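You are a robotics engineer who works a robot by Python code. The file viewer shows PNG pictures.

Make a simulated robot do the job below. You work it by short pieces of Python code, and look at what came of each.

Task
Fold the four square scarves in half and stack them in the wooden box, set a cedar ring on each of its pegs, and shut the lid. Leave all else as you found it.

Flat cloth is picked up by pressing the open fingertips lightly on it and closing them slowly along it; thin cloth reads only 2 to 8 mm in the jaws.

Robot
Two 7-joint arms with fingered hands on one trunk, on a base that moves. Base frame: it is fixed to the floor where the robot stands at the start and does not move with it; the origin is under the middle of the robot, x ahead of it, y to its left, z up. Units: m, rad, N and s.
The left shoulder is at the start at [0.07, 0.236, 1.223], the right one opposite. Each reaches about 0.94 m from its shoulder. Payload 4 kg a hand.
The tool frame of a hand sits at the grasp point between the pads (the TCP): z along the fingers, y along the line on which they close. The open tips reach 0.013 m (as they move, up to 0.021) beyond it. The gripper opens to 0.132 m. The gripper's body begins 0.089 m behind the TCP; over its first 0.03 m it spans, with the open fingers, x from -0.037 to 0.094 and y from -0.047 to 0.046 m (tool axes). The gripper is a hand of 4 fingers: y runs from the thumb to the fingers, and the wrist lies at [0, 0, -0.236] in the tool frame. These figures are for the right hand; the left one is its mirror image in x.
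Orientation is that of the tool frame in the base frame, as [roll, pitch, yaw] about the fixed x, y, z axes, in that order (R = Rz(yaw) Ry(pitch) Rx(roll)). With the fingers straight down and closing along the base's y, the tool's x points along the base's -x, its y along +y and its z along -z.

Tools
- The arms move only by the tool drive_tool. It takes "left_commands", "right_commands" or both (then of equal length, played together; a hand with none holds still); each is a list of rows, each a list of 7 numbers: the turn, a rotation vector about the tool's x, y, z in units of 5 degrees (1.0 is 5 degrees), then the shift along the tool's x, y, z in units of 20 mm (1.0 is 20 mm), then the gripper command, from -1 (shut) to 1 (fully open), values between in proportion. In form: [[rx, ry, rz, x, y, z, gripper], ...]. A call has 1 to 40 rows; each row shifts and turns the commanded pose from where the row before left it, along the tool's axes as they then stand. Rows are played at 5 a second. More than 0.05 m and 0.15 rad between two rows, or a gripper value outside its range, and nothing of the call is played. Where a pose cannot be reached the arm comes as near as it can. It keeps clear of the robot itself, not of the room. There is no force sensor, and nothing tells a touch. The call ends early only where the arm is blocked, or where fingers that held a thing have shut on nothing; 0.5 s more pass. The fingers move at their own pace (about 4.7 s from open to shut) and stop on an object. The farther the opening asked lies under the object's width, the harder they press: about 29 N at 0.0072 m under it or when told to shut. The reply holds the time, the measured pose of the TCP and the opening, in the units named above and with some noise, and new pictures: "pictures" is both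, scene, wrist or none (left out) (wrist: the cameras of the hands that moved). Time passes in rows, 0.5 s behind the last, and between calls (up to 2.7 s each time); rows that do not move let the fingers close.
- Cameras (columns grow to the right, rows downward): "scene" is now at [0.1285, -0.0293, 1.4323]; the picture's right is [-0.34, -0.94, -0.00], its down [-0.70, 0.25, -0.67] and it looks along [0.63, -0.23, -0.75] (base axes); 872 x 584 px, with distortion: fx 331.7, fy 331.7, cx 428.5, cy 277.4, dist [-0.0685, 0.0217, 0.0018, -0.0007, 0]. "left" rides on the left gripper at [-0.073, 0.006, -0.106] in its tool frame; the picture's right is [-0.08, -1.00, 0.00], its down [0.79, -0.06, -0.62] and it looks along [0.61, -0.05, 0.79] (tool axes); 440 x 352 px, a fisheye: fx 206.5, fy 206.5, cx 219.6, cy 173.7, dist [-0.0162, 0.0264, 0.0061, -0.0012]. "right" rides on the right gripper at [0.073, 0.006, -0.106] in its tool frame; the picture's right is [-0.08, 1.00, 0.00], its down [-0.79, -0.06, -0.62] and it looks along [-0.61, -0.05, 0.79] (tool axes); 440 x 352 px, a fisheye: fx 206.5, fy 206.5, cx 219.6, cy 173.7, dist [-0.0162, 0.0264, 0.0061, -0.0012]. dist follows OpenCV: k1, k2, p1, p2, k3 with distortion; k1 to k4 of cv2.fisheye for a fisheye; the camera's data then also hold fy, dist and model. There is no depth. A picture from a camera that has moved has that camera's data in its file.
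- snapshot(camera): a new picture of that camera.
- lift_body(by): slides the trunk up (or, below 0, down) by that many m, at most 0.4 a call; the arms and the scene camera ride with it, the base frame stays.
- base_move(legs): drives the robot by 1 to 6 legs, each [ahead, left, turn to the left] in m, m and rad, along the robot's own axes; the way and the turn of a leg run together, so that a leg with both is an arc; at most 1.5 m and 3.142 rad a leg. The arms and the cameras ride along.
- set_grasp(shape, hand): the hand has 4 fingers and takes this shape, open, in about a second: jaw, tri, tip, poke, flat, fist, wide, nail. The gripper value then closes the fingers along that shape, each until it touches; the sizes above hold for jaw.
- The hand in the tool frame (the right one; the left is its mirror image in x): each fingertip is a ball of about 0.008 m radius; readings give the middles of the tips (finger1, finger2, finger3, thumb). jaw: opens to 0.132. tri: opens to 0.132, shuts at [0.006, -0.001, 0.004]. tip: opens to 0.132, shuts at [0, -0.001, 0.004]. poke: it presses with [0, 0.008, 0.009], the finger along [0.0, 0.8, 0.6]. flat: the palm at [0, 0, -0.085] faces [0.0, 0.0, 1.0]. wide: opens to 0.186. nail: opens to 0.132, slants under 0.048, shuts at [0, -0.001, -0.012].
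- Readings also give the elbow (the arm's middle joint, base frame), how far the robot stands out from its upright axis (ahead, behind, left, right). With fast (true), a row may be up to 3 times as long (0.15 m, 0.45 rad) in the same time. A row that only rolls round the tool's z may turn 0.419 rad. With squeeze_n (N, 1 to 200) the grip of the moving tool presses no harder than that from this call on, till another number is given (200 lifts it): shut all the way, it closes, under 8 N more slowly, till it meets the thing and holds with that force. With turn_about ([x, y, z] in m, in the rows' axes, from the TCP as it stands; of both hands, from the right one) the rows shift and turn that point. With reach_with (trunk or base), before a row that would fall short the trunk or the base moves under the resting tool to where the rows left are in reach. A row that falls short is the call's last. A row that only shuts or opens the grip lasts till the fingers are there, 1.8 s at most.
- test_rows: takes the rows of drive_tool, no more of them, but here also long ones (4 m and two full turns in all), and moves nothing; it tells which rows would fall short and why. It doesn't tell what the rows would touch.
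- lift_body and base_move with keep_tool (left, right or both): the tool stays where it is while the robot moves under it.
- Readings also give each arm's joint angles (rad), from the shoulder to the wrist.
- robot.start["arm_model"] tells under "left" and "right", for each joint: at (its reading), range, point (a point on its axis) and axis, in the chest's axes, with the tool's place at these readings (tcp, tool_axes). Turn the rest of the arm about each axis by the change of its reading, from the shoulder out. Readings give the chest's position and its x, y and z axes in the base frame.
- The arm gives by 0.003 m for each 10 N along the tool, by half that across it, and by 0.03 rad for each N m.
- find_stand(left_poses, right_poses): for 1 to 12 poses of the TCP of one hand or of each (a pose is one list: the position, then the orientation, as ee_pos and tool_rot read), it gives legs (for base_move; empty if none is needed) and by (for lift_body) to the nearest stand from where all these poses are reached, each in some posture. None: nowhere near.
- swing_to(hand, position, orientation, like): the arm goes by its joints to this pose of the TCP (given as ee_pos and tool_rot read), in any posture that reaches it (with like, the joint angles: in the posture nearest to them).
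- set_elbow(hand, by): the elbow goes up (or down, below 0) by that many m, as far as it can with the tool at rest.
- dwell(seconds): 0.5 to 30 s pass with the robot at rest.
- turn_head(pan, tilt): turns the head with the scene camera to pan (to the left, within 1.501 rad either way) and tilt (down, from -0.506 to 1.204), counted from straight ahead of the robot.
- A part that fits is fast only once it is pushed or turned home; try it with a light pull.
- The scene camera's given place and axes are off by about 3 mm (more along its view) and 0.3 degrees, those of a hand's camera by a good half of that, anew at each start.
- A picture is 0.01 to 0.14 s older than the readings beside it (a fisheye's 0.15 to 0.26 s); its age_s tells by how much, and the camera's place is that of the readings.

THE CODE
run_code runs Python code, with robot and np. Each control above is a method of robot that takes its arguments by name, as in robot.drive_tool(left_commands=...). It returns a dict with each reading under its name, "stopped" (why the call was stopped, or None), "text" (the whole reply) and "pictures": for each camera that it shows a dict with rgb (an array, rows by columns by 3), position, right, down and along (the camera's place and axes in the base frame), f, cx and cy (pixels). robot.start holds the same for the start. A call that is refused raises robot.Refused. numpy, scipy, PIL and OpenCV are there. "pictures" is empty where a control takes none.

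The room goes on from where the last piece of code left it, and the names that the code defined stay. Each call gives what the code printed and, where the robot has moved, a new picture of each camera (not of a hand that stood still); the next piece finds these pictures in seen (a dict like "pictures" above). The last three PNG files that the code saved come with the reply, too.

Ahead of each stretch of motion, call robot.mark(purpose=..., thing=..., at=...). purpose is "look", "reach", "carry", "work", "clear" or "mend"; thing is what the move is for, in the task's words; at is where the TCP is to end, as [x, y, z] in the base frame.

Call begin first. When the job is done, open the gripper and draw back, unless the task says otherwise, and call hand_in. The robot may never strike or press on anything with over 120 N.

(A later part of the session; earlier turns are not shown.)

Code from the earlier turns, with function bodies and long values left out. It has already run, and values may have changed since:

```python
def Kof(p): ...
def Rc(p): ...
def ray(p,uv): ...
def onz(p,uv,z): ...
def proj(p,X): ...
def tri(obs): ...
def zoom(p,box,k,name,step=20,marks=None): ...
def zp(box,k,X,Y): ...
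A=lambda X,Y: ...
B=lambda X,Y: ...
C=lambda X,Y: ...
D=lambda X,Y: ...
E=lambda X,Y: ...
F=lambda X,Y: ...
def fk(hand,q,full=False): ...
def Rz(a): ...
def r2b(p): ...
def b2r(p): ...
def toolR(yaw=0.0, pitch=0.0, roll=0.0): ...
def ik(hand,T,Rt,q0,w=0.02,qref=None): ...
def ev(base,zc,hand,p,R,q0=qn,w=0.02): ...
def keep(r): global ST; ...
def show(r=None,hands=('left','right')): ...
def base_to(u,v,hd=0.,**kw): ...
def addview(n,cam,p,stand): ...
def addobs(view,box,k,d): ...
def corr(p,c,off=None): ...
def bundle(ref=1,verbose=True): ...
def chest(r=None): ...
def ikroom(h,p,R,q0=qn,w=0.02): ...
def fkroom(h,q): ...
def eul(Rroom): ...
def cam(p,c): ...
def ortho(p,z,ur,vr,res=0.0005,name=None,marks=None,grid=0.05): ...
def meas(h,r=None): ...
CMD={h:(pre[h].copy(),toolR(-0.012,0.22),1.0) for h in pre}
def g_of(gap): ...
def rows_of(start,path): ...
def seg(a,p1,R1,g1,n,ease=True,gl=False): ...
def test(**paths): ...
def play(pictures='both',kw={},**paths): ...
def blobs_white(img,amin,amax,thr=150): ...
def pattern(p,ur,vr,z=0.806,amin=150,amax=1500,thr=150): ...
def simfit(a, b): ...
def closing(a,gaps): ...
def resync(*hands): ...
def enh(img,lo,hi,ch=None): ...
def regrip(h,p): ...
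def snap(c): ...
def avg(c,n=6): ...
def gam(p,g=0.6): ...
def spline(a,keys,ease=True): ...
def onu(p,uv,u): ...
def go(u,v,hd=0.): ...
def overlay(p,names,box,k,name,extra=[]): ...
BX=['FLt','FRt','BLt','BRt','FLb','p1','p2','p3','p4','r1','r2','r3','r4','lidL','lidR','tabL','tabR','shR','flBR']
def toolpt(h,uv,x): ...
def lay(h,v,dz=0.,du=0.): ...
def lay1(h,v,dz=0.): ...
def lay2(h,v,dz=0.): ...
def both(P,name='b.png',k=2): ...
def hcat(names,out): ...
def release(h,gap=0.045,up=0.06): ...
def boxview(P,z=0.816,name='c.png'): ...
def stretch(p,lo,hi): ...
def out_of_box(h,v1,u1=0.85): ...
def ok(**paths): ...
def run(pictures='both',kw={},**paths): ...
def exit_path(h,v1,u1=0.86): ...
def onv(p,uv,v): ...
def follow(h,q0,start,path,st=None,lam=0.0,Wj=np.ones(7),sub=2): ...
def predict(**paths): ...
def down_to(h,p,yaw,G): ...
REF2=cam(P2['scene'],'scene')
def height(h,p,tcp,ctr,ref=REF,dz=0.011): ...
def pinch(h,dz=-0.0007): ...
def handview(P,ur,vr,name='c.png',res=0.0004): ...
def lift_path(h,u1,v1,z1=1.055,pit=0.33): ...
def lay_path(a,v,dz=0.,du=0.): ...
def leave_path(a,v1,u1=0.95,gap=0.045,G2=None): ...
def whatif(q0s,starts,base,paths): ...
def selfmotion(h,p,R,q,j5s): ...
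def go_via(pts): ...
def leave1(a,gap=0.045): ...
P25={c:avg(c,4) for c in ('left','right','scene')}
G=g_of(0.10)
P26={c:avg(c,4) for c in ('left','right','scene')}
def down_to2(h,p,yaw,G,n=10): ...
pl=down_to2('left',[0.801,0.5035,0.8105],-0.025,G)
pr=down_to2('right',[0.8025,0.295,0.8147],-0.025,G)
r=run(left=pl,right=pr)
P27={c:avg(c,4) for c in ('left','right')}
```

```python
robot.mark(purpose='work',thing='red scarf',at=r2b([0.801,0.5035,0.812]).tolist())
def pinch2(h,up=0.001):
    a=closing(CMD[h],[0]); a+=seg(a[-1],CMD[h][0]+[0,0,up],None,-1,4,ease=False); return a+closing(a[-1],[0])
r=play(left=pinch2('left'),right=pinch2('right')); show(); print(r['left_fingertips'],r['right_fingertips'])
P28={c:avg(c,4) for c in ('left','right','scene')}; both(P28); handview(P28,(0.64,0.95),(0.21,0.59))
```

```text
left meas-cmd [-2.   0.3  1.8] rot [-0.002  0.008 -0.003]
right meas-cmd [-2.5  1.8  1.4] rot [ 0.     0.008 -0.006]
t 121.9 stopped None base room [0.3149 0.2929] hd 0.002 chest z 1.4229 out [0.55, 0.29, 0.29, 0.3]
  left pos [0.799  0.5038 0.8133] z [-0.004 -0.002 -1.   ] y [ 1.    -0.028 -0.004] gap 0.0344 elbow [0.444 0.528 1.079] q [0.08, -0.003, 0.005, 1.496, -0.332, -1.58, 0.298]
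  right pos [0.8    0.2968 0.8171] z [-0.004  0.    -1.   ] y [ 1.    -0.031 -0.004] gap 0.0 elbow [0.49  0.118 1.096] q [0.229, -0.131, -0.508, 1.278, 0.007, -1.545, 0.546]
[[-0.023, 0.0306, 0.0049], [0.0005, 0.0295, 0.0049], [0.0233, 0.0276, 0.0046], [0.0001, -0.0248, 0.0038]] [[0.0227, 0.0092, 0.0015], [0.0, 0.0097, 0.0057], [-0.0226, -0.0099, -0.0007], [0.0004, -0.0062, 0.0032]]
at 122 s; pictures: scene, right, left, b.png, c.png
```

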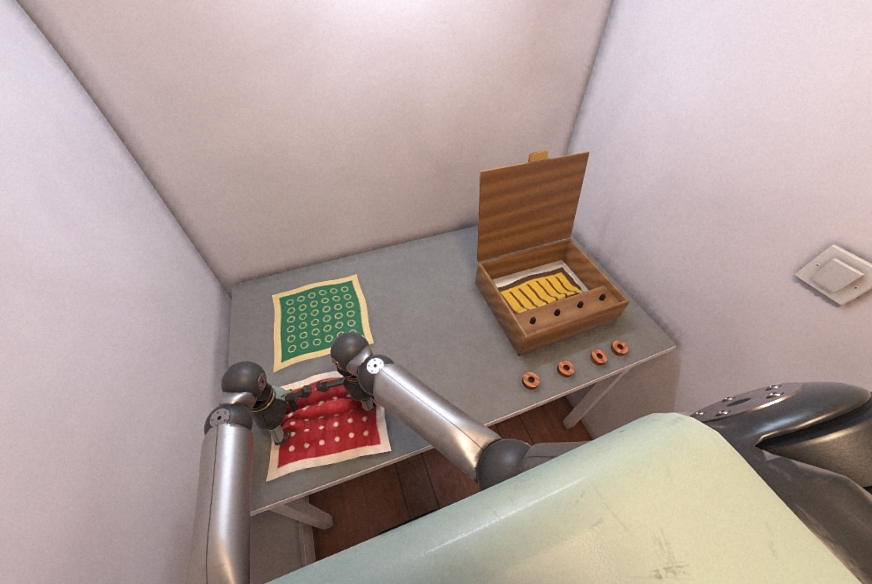

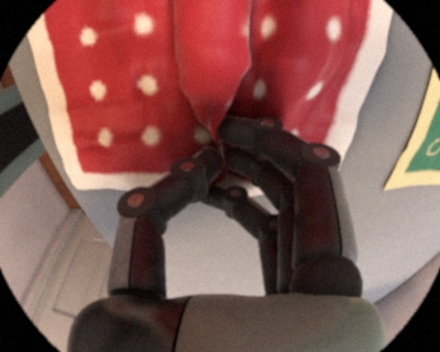

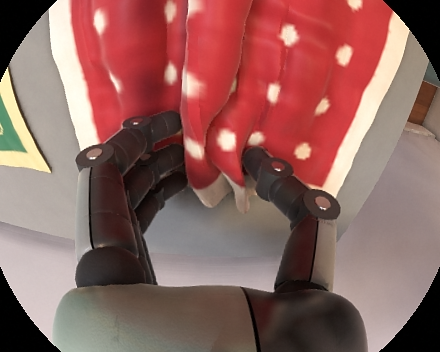

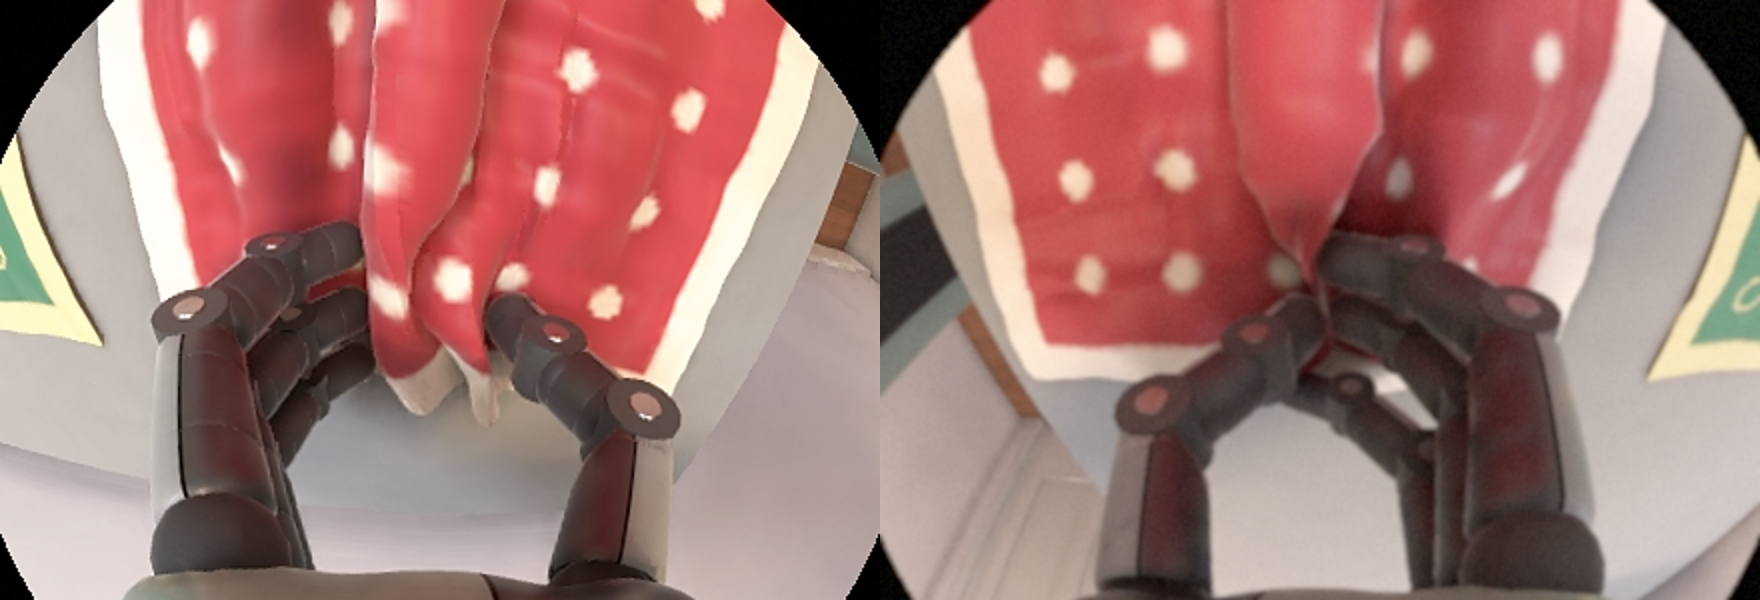

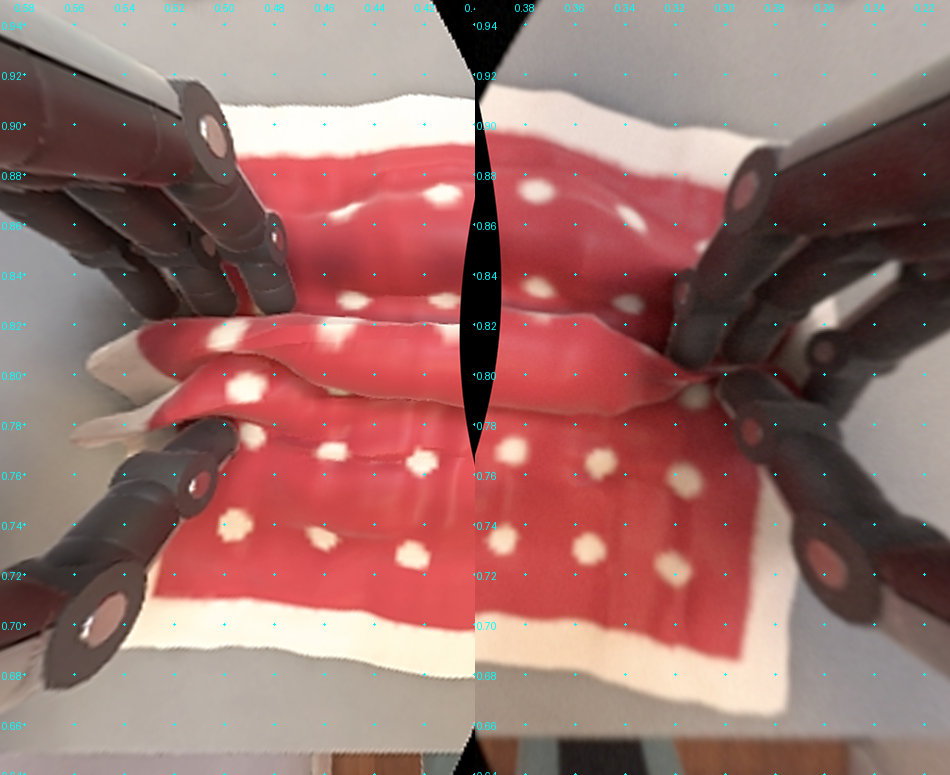

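```python
pl=seg(CMD['left'],CMD['left'][0]+[0,0,0.0025],None,-1,2); pl+=closing(pl[-1],[0])
r=play(left=pl); show(); print(r['left_fingertips'],r['right_fingertips'])
P29={c:avg(c,6) for c in ('left','right','scene')}
zoom(gam(P29['left'],.7),(110,20,350,240),4,'t1.png',step=0); zoom(gam(P29['right'],.6),(100,20,340,240),4,'t2.png',step=0); hcat(['t1.png','t2.png'],'b.png')
handview(P29,(0.64,0.95),(0.21,0.59))
```

```text
left meas-cmd [-0.9  0.2 -0.9] rot [-0.002  0.004 -0.001]
t 123.0 stopped None base room [0.315 0.293] hd 0.002 chest z 1.4229 out [0.55, 0.29, 0.29, 0.3]
  left pos [0.8001 0.5037 0.8131] z [ 0.    -0.002 -1.   ] y [ 1.    -0.026  0.   ] gap 0.0245 elbow [0.443 0.528 1.079] q [0.075, -0.003, 0.005, 1.503, -0.332, -1.578, 0.3]
  right pos [0.8005 0.2968 0.817 ] z [-0.004 -0.002 -1.   ] y [ 1.    -0.031 -0.004] gap 0.0 elbow [0.49  0.118 1.096] q [0.229, -0.131, -0.508, 1.281, 0.007, -1.546, 0.548]
[[-0.023, 0.0306, 0.0049], [0.0005, 0.0295, 0.0049], [0.0226, 0.0269, 0.0048], [-0.0001, -0.0141, 0.0037]] [[0.0227, 0.0092, 0.0015], [0.0, 0.0097, 0.0057], [-0.0232, -0.0101, -0.0016], [0.0004, -0.0062, 0.0032]]
at 123 s; pictures: scene, left, b.png, c.png
```

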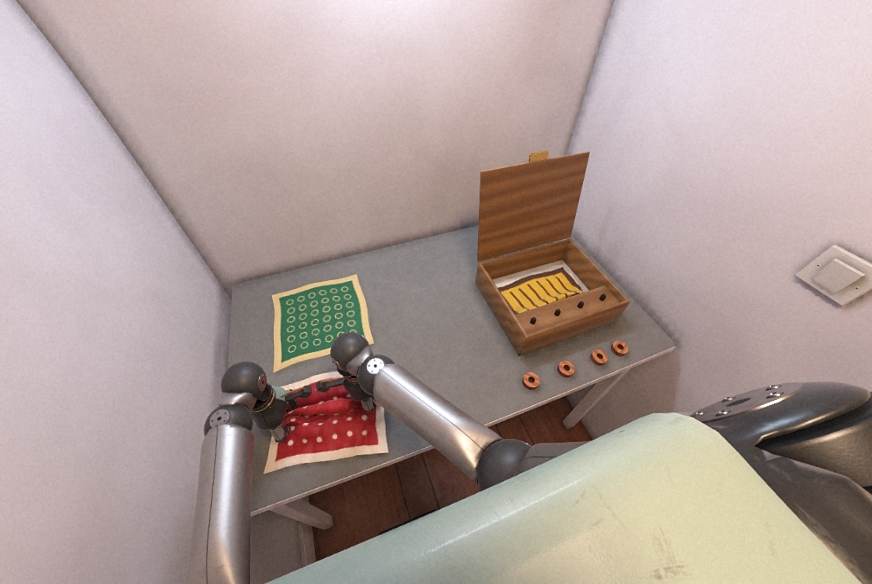

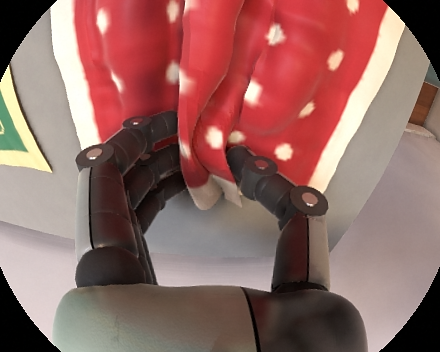

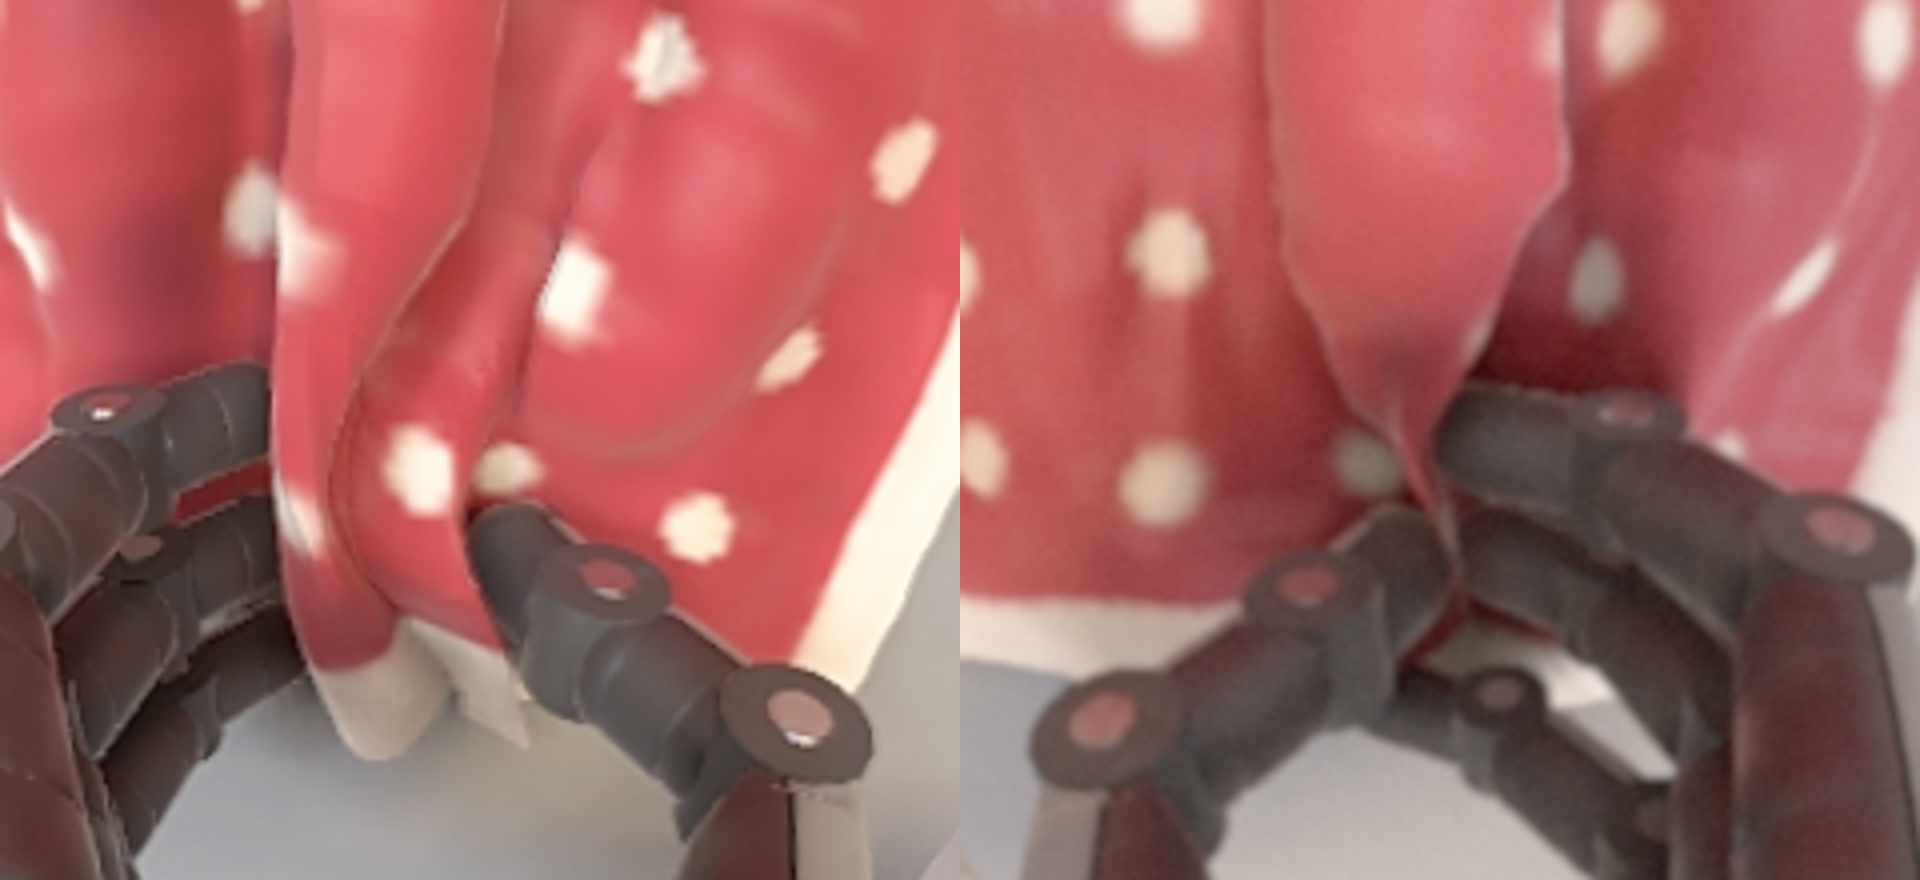

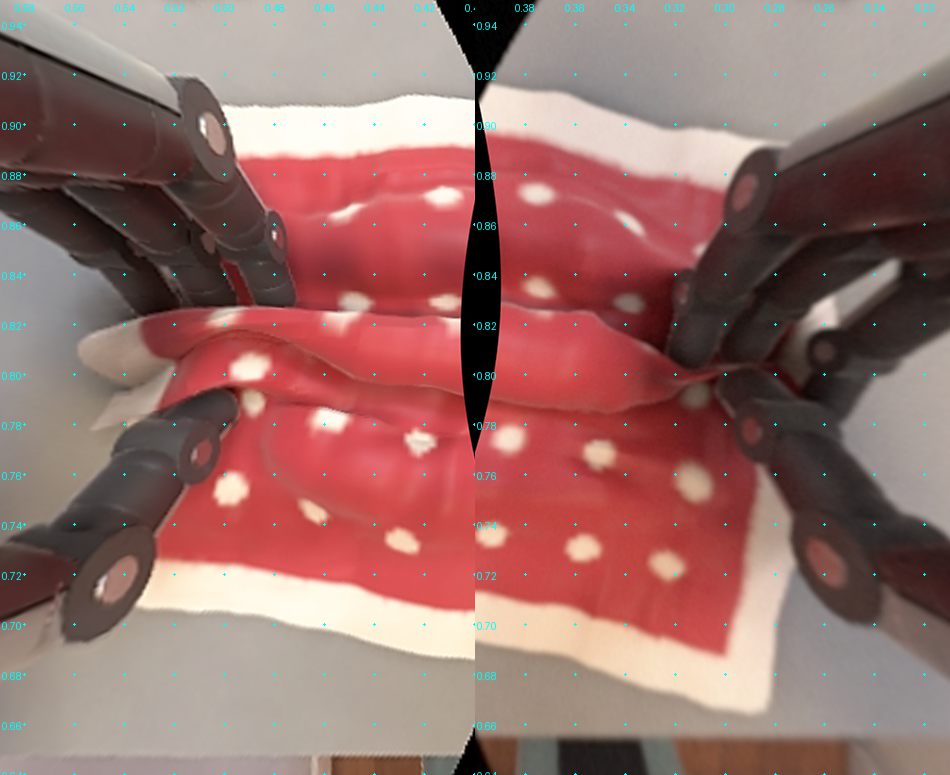

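```python
robot.mark(purpose='work',thing='red scarf',at=r2b([0.801,0.5035,0.845]).tolist())
pl=seg(CMD['left'],[0.801,0.5035,0.845],toolR(-0.02,0.02),-1,6); pr=seg(CMD['right'],[0.804,0.296,0.862],toolR(-0.02,0.02),-1,6)
r=run(left=pl,right=pr); show(); print(r['left_fingertips'],r['right_fingertips'])
P30={c:avg(c,4) for c in ('left','right','scene')}
zoom(gam(P30['left'],.7),(110,0,350,240),4,'t1.png',step=0); zoom(gam(P30['right'],.6),(100,0,340,240),4,'t2.png',step=0); hcat(['t1.png','t2.png'],'b.png')
zoom(gam(P30['scene'],.8),(240,350,410,490),6,'a.png')
```

```text
left meas-cmd [-0.7  0.6 -2.1] rot [-0.003  0.002 -0.006]
right meas-cmd [-0.3  2.1  0. ] rot [ 0.003  0.013 -0.003]
t 125.6 stopped None base room [0.3149 0.2929] hd 0.002 chest z 1.423 out [0.55, 0.29, 0.3, 0.3]
  left pos [0.8003 0.5041 0.8429] z [ 0.018 -0.003 -1.   ] y [ 1.    -0.026  0.018] gap 0.0031 elbow [0.438 0.52  1.078] q [0.059, -0.028, 0.03, 1.607, -0.34, -1.649, 0.284]
  right pos [0.8037 0.2981 0.862 ] z [ 0.007  0.003 -1.   ] y [ 1.    -0.023  0.007] gap 0.0 elbow [0.487 0.117 1.095] q [0.222, -0.124, -0.511, 1.419, 0.007, -1.662, 0.543]
[[-0.0232, 0.0103, 0.001], [0.0, 0.0257, 0.0054], [0.0227, 0.005, -0.0001], [0.0, 0.0133, -0.0045]] [[0.0223, 0.0082, 0.0011], [0.0006, 0.0163, 0.009], [-0.0233, -0.0114, -0.0019], [0.0004, 0.0059, -0.0022]]
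at 126 s; pictures: scene, right, left, b.png, a.png
```

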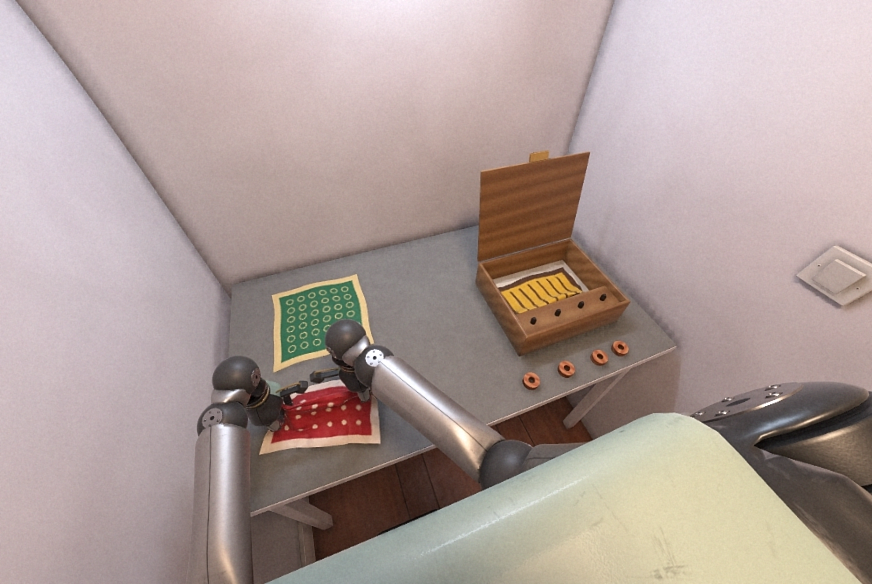

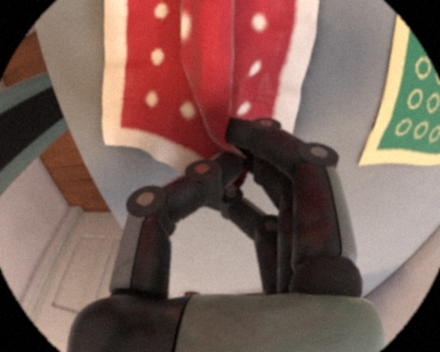

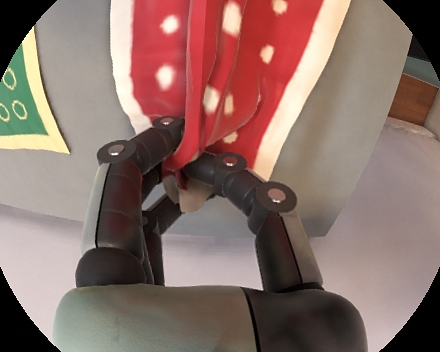

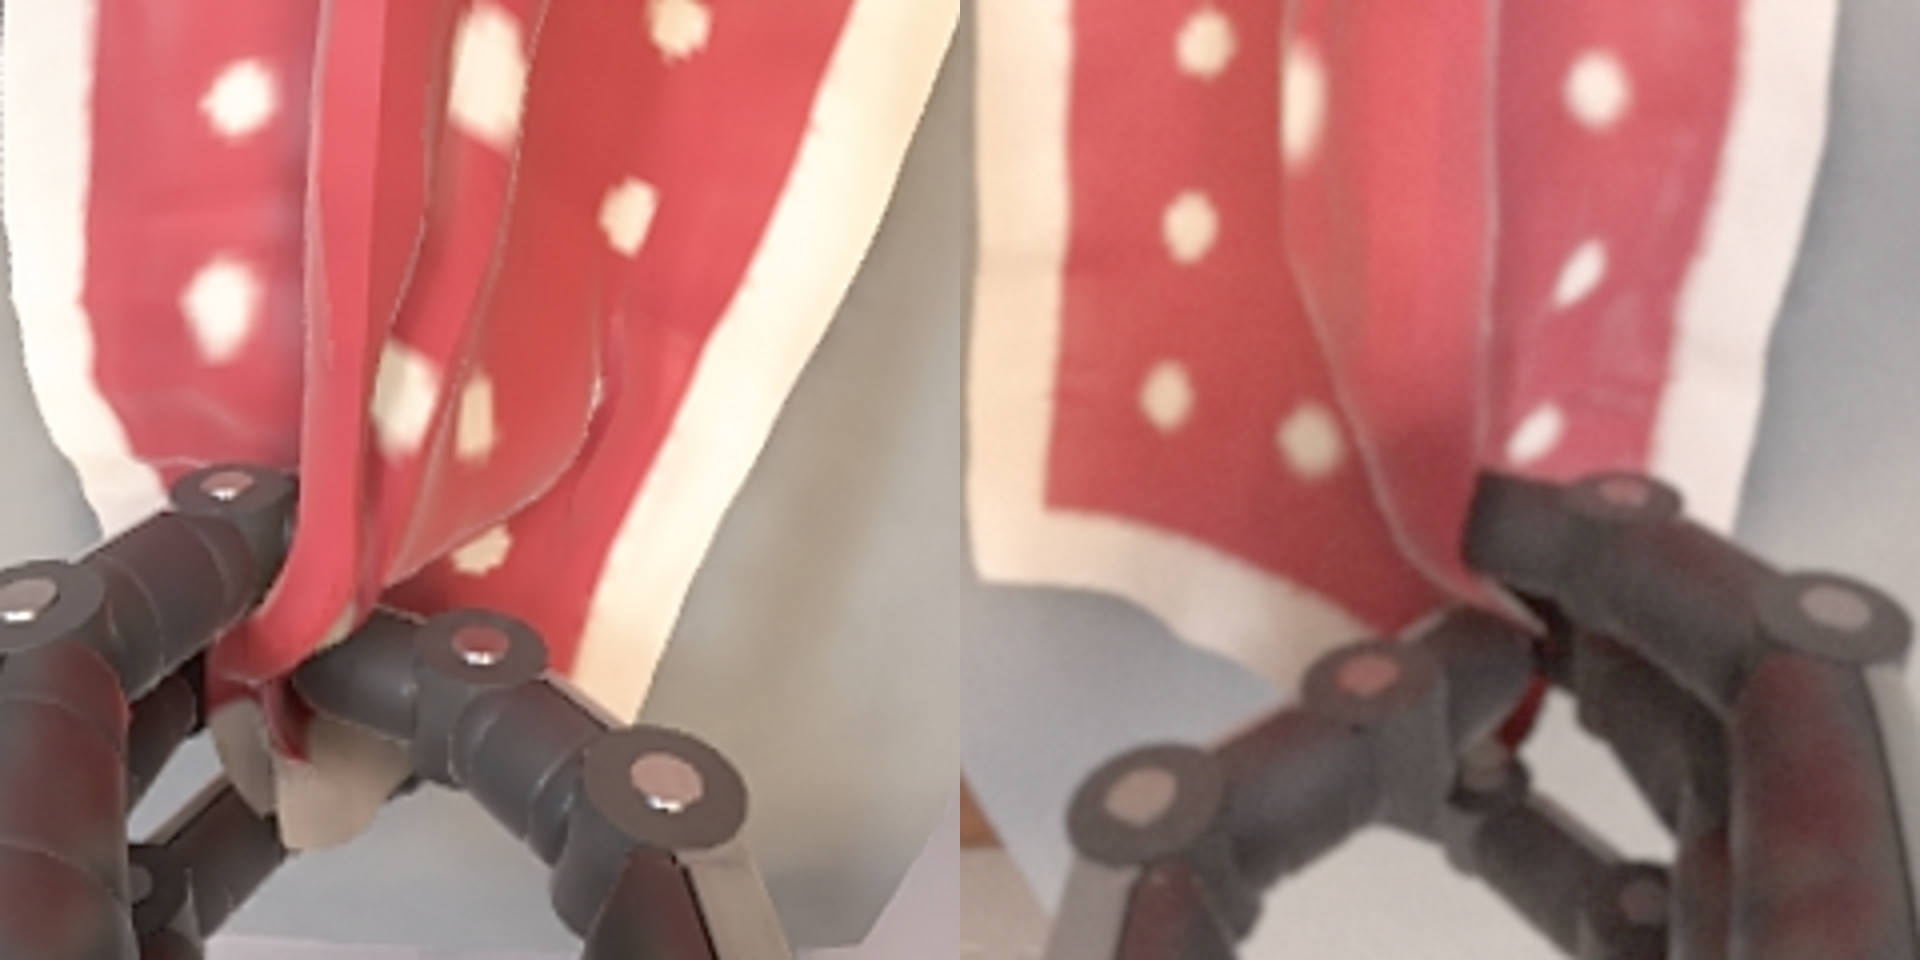

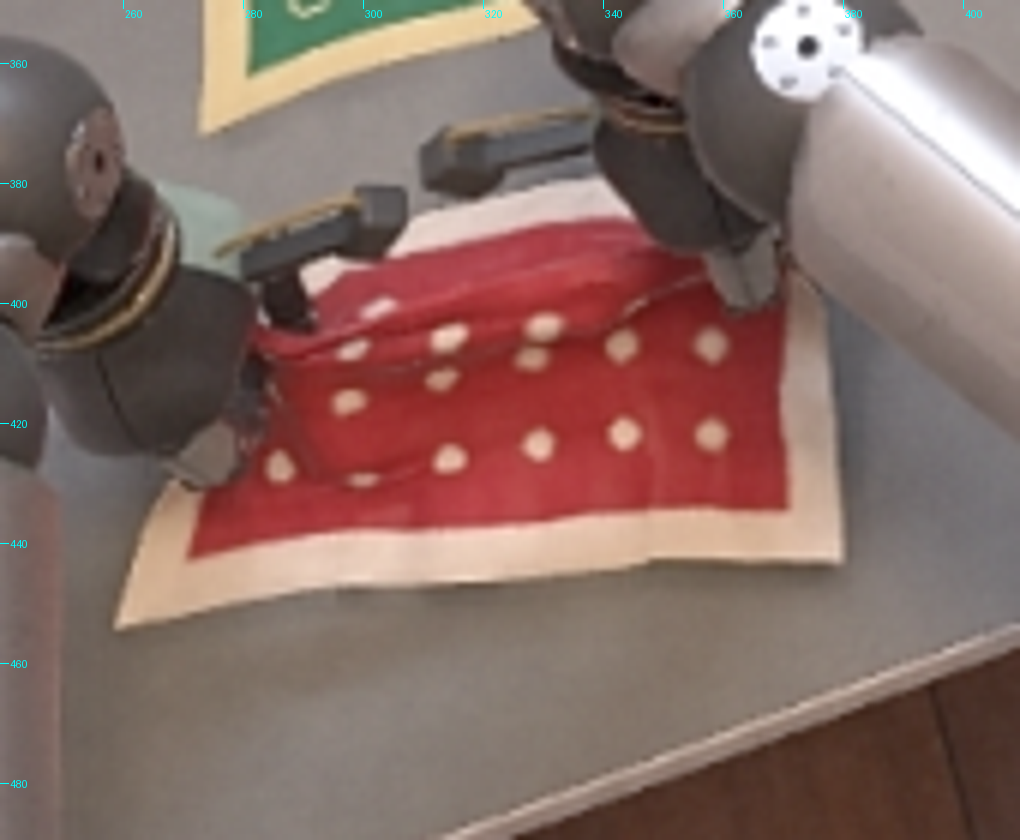

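```python
robot.mark(purpose='work',thing='red scarf',at=r2b([0.86,0.40,1.04]).tolist())
pl=spline(CMD['left'],[(5,[0.808,0.495,0.925],toolR(-0.01,0.13),-1),(9,[0.86,0.405,1.04],toolR(0,0.35),-1)])
pr=spline(CMD['right'],[(5,[0.815,0.288,0.95],toolR(-0.01,0.15),-1),(9,[0.868,0.198,1.068],toolR(0,0.38),-1)])
predict(left=pl,right=pr)
r=run(left=pl,right=pr); show(); print(r['left_fingertips'],r['right_fingertips'])
P31={c:avg(c,4) for c in ('left','right','scene')}
zoom(gam(P31['left'],.7),(110,0,350,240),4,'t1.png',step=0); zoom(gam(P31['right'],.6),(100,0,340,240),4,'t2.png',step=0); hcat(['t1.png','t2.png'],'b.png')
zoom(gam(P31['scene'],.8),(280,280,440,400),7,'a.png')
```

```text
left end q [ 0.19 -0.05 -0.24  1.97 -0.33 -1.84  0.54] min j2 -0.08 min j6 -1.84 j5 -0.35..-0.33 elbow v 0.502..0.519 z min 1.077
right end q [ 0.28  0.03 -0.4   1.98 -0.02 -1.89  0.43] min j2 -0.11 min j6 -1.89 j5 -0.02..0.01 elbow v 0.063..0.114 z min 1.093
left meas-cmd [ 0.5 -0.1 -1.1] rot [ 0.004  0.002 -0.001]
right meas-cmd [ 1.2 -0.5 -0.6] rot [ 0.002  0.009 -0.005]
t 129.0 stopped None base room [0.315 0.293] hd 0.002 chest z 1.4222 out [0.59, 0.29, 0.3, 0.3]
  left pos [0.8605 0.4049 1.0389] z [ 0.341  0.003 -0.94 ] y [ 0.94  -0.002  0.341] gap 0.0027 elbow [0.481 0.502 1.088] q [0.19, -0.058, -0.232, 1.974, -0.351, -1.848, 0.557]
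  right pos [0.8692 0.1975 1.0674] z [ 0.362  0.    -0.932] y [ 0.932 -0.005  0.362] gap 0.0 elbow [0.508 0.064 1.096] q [0.274, 0.017, -0.382, 1.983, -0.066, -1.887, 0.452]
[[-0.0232, 0.0103, 0.001], [0.0001, 0.0277, 0.0062], [0.0226, 0.0041, 0.0004], [0.0002, 0.0132, -0.0052]] [[0.0223, 0.0082, 0.0011], [0.0006, 0.0163, 0.009], [-0.0233, -0.0114, -0.0019], [0.0004, 0.0059, -0.0022]]
at 129 s; pictures: scene, right, left, b.png, a.png
```

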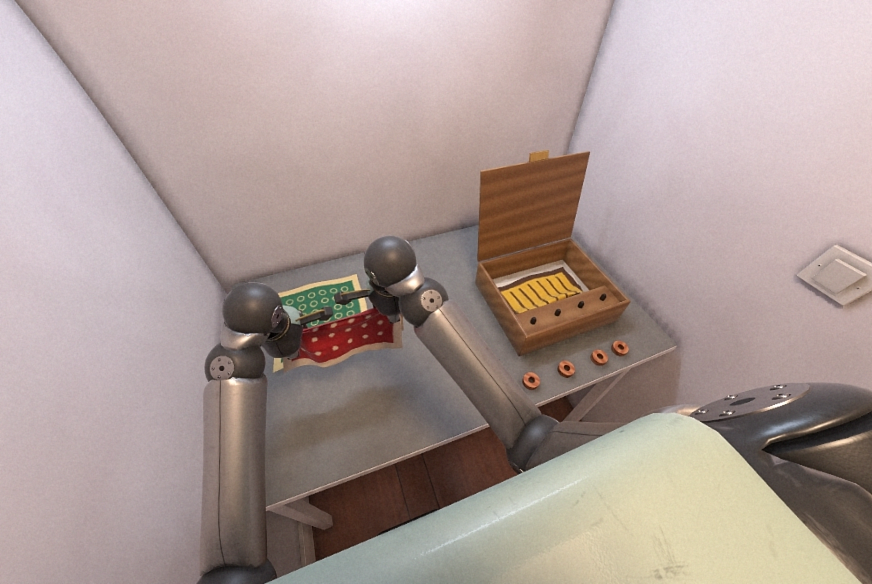

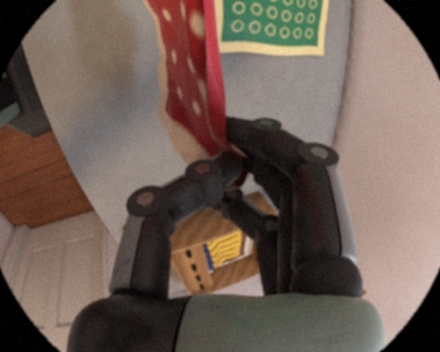

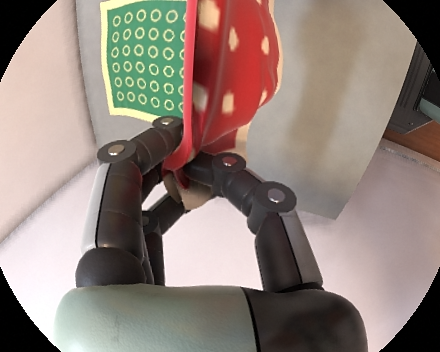

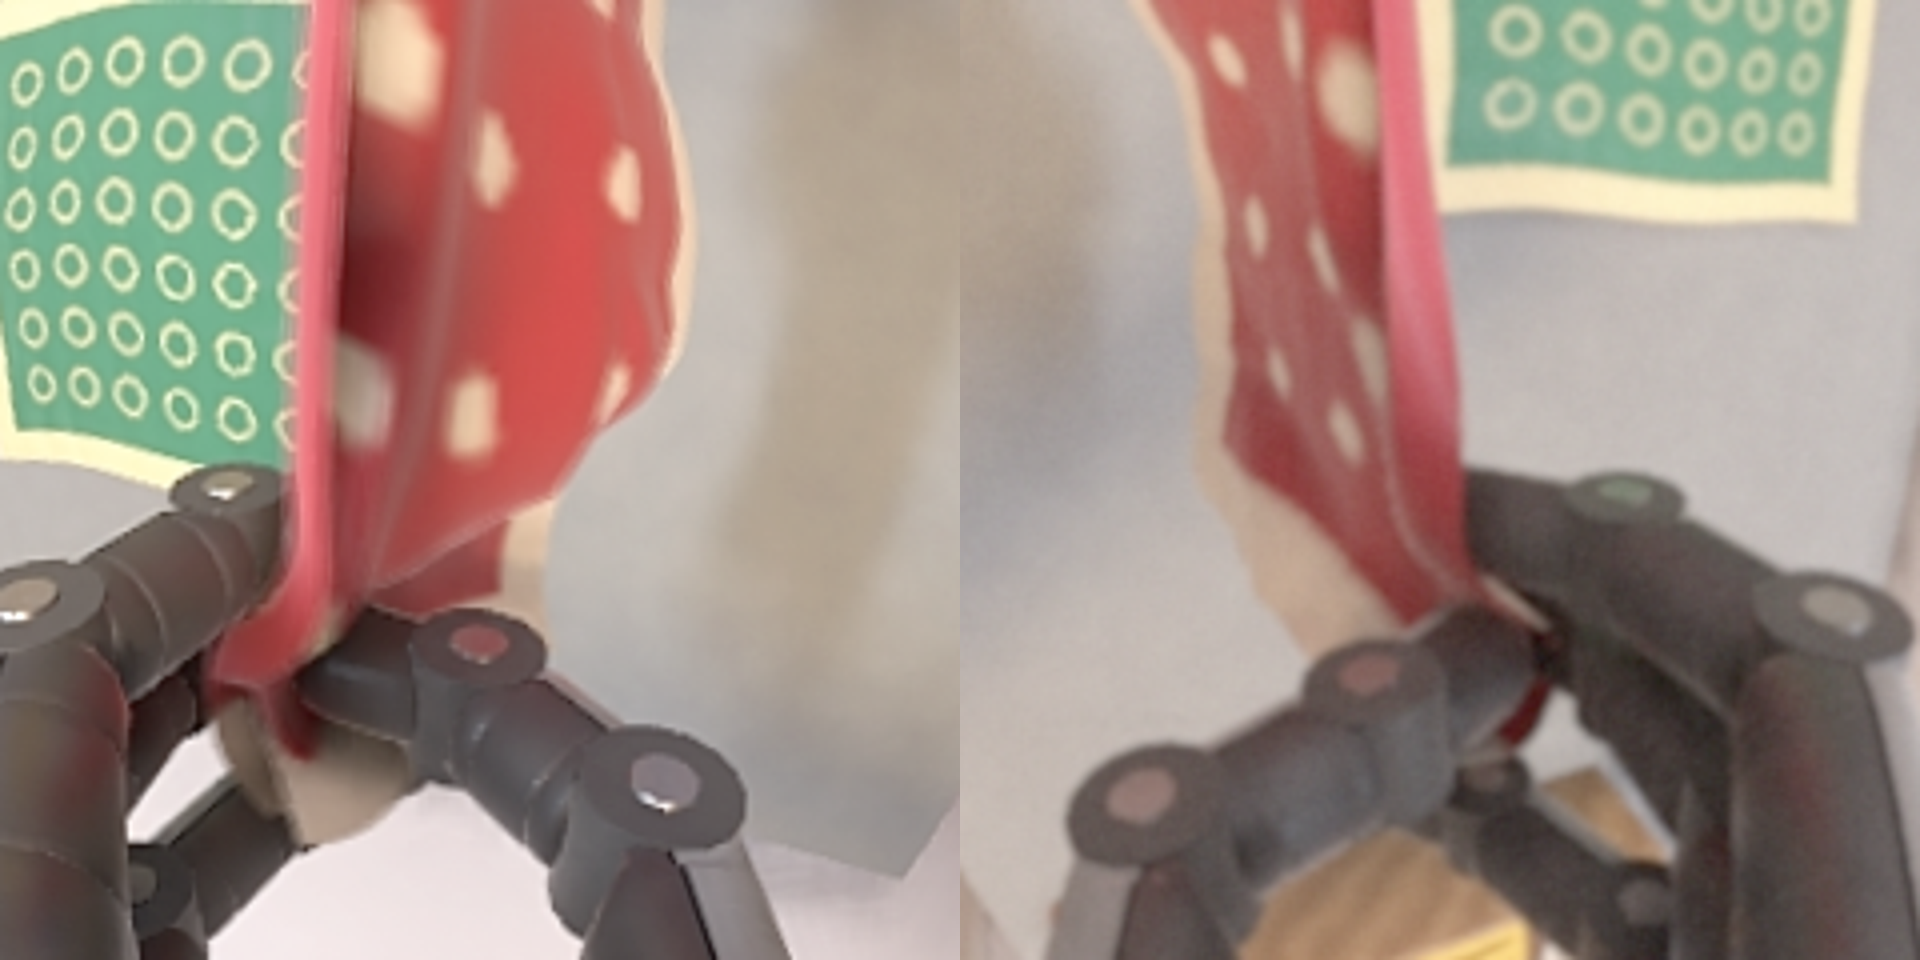

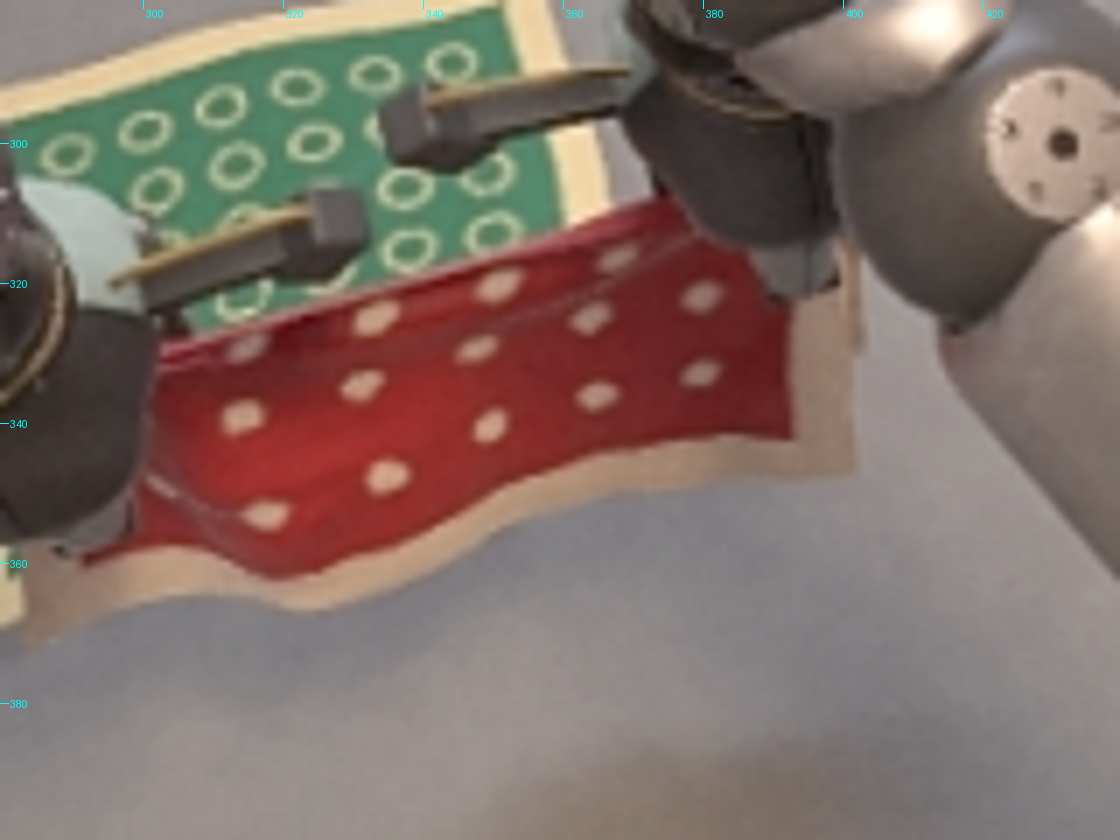

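```python
pS=cam(P31['scene'],'scene')
def trir(obs): X,e=tri(obs); return b2r(X).round(4),np.round(e,4)
print('right near corner',trir([(pS,(401.2,346.5)),(cam(P31['right'],'right'),(158.5,119.5))]),meas('right')[0])
print('bulge',trir([(pS,(323,366.5)),(cam(P31['left'],'left'),(283.5,60))]),meas('left')[0])
print([onu(pS,(283,372),u).round(3) for u in (0.85,0.86,0.87)])
robot.mark(purpose='carry',thing='red scarf',at=r2b([0.94,-0.198,0.855]).tolist())
go_via([(0.40,-0.195,0)]); show()
P32={c:avg(c,2) for c in ('left','right','scene')}
overlay(cam(P32['scene'],'scene'),BX,(260,190,540,510),3,'a.png')
```

```text
right near corner (array([0.8457, 0.1859, 0.9325]), array([0.0011, 0.0011])) [0.8692 0.1975 1.0674]
bulge (array([0.8334, 0.3518, 0.9744]), array([0.012, 0.012])) [0.8605 0.4049 1.0389]
[array([0.85 , 0.449, 0.971]), array([0.86 , 0.453, 0.955]), array([0.87 , 0.458, 0.938])]
t 132.8 stopped None base room [ 0.4053 -0.1815] hd 0.001 chest z 1.4222 out [0.59, 0.29, 0.3, 0.3]
  left pos [ 0.9447 -0.0701  1.0384] z [ 0.341  0.002 -0.94 ] y [ 0.94  -0.001  0.341] gap 0.0028 elbow [0.565 0.027 1.088] q [0.188, -0.059, -0.229, 1.974, -0.351, -1.845, 0.555]
  right pos [ 0.9544 -0.2774  1.067 ] z [ 0.365  0.    -0.931] y [ 0.931 -0.005  0.365] gap 0.0 elbow [ 0.593 -0.412  1.096] q [0.276, 0.021, -0.387, 1.983, -0.068, -1.883, 0.457]
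at 133 s; pictures: scene, right, left, a.png
```

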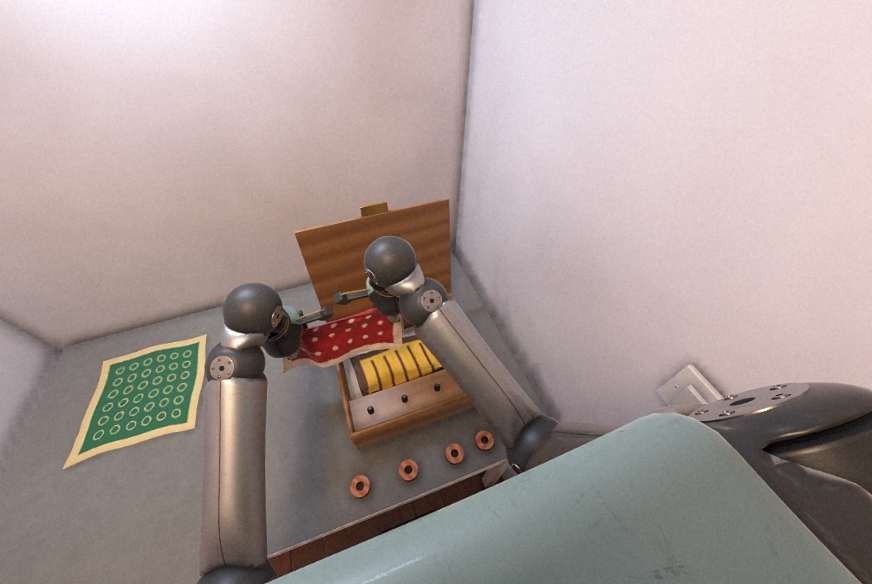

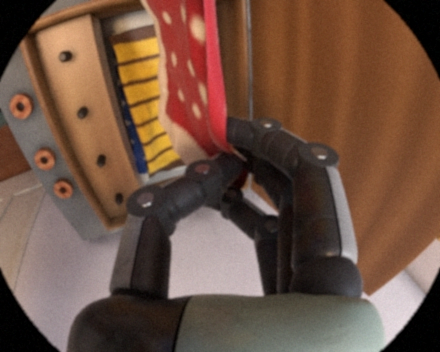

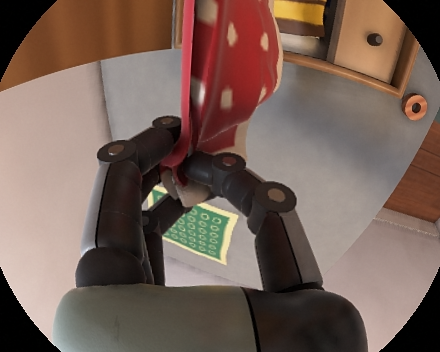

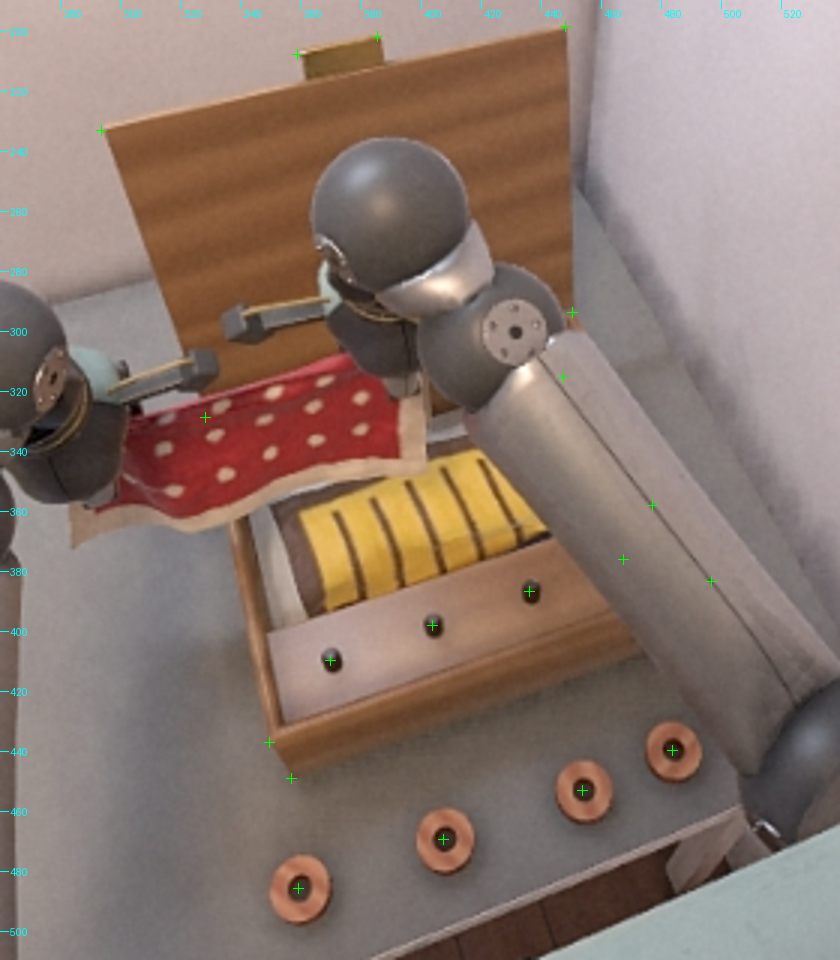

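```python
def lay_custom(a,v,zs,uend,u0=1.042):
    return spline(a,[(6,[0.99,v+0.008,a[0][2]],toolR(0,0.42),-1),(5,[u0-0.007,v,zs[0]],toolR(0,0.5),-1),(4,[u0,v,zs[1]],None,-1),(2,[u0-0.002,v,zs[2]],toolR(0,0.5),-1),(3,[u0-0.027,v,zs[3]],toolR(0,0.44),-1),(4,[(u0+uend)/2-0.012,v,zs[4]],toolR(0,0.27),-1),(5,[uend,v,zs[5]],toolR(0,0.03),-1)])
pl=lay_custom(CMD['left'],-0.207,[0.992,0.940,0.920,0.900,0.876,0.853],0.930,1.036)
pr=lay_custom(CMD['right'],-0.414,[1.022,0.975,0.954,0.926,0.893,0.863],0.925,1.042)
predict(left=pl+leave1(pl[-1]),right=pr+leave1(pr[-1]))
r=run(left=pl,right=pr); show()
P33={c:avg(c,4) for c in ('left','right','scene')}; both(P33); boxview(P33,0.826)
```

```text
left end q [ 0.32 -0.07 -0.56  1.57 -0.39 -1.66  0.95] min j2 -0.17 min j6 -1.83 j5 -0.39..-0.19 elbow v -0.017..0.048 z min 1.092
right end q [ 0.07 -0.01  0.    1.86 -0.08 -1.68  0.08] min j2 -0.01 min j6 -1.88 j5 -0.08..-0.06 elbow v -0.423..-0.411 z min 1.079
Traceback (most recent call last):
  File "code70", line 7, in <module>
    r=run(left=pl,right=pr); show()
  File "code49", line 5, in run
    if not good: raise RuntimeError(why)
                 ^^^^^^^^^^^^^^^^^^^^^^^
RuntimeError: left hand would fall short: row 29 (row 29: the arm would meet the robot's body; short by 0.006 m and 0.035 rad; the last pose is in reach with the trunk moved by -0.2 m; with reach_with the robot looks for a place from which the
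at 133 s; pictures: scene
```

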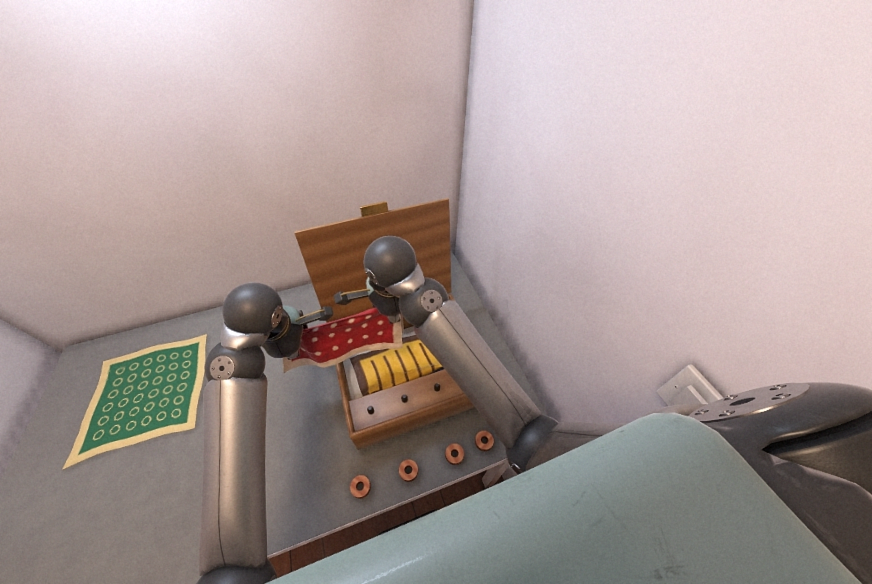

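```python
def lay_custom(a,v,zs,uend,u0=1.042,roll=0.,pend=0.03):
    return spline(a,[(6,[0.99,v+0.008,a[0][2]],toolR(0,0.42),-1),(5,[u0-0.007,v,zs[0]],toolR(0,0.5),-1),(4,[u0,v,zs[1]],None,-1),(2,[u0-0.002,v,zs[2]],toolR(0,0.5),-1),(3,[u0-0.027,v,zs[3]],toolR(0,0.44,roll*.2),-1),(4,[(u0+uend)/2-0.012,v,zs[4]],toolR(0,0.27,roll*.6),-1),(5,[uend,v,zs[5]],toolR(0,pend,roll),-1)])
def leave1(a,gap=0.04,roll=0.):
    p=a[0]; G=g_of(gap); b=closing(a,[gap]); return b+spline(b[-1],[(6,p+[0.006,0,0.045],toolR(0,0.14,roll),G),(4,[p[0]+0.012,p[1]+0.004,0.95],toolR(0,0.28),g_of(0.10))])
for roll in (0.1,0.05,-0.05,-0.1):
    pl=lay_custom(CMD['left'],-0.207,[0.992,0.940,0.920,0.900,0.876,0.853],0.930,1.036,roll); print(roll,end=' '); predict(left=pl+leave1(pl[-1],roll=roll)); print(ok(left=pl+leave1(pl[-1],roll=roll)))
```

```text
0.1 left end q [ 0.32 -0.06 -0.59  1.59 -0.34 -1.66  0.93] min j2 -0.17 min j6 -1.83 j5 -0.35..-0.19 elbow v -0.019..0.048 z min 1.092
(False, 'left hand would fall short: row 5, 6, 7, 8, 9, 10, 11, 12, 13, 14, 15, 16, 17, 18, 19, 20, 21, 22, 23, 24, 25, 26, 27, 28, 29, 39, 40 (row 5: the arm would meet the other arm; short by 0.017 m and 0.017 rad; the last pose is in re')
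0.05 left end q [ 0.32 -0.06 -0.58  1.58 -0.36 -1.66  0.94] min j2 -0.17 min j6 -1.83 j5 -0.36..-0.19 elbow v -0.017..0.048 z min 1.092
(False, 'left hand would fall short: row 5, 6, 7, 8, 9, 10, 11, 12, 13, 14, 15, 16, 17, 18, 19, 20, 21, 22, 23, 24, 25, 26, 27, 28, 29, 38, 39, 40 (row 5: the arm would meet the other arm; short by 0.017 m and 0.017 rad; the last pose is i')
-0.05 left end q [ 0.32 -0.06 -0.57  1.58 -0.41 -1.66  0.98] min j2 -0.18 min j6 -1.83 j5 -0.43..-0.19 elbow v -0.018..0.048 z min 1.092
(False, 'left hand would fall short: row 5, 6, 7, 8, 9, 10, 11, 12, 13, 14, 15, 16, 17, 18, 19, 20, 21, 22, 23, 24, 25, 26, 27, 28, 29, 39, 40 (row 5: the arm would meet the other arm; short by 0.017 m and 0.017 rad; the last pose is in re')
-0.1 left end q [ 0.32 -0.07 -0.56  1.58 -0.43 -1.66  1.  ] min j2 -0.19 min j6 -1.83 j5 -0.47..-0.19 elbow v -0.019..0.048 z min 1.092
(False, 'left hand would fall short: row 5, 6, 7, 8, 9, 10, 11, 12, 13, 14, 15, 16, 17, 18, 19, 20, 21, 22, 23, 24, 25, 26, 27, 28, 29, 39, 40 (row 5: the arm would meet the other arm; short by 0.017 m and 0.017 rad; the last pose is in re')
at 133 s; pictures: scene
```

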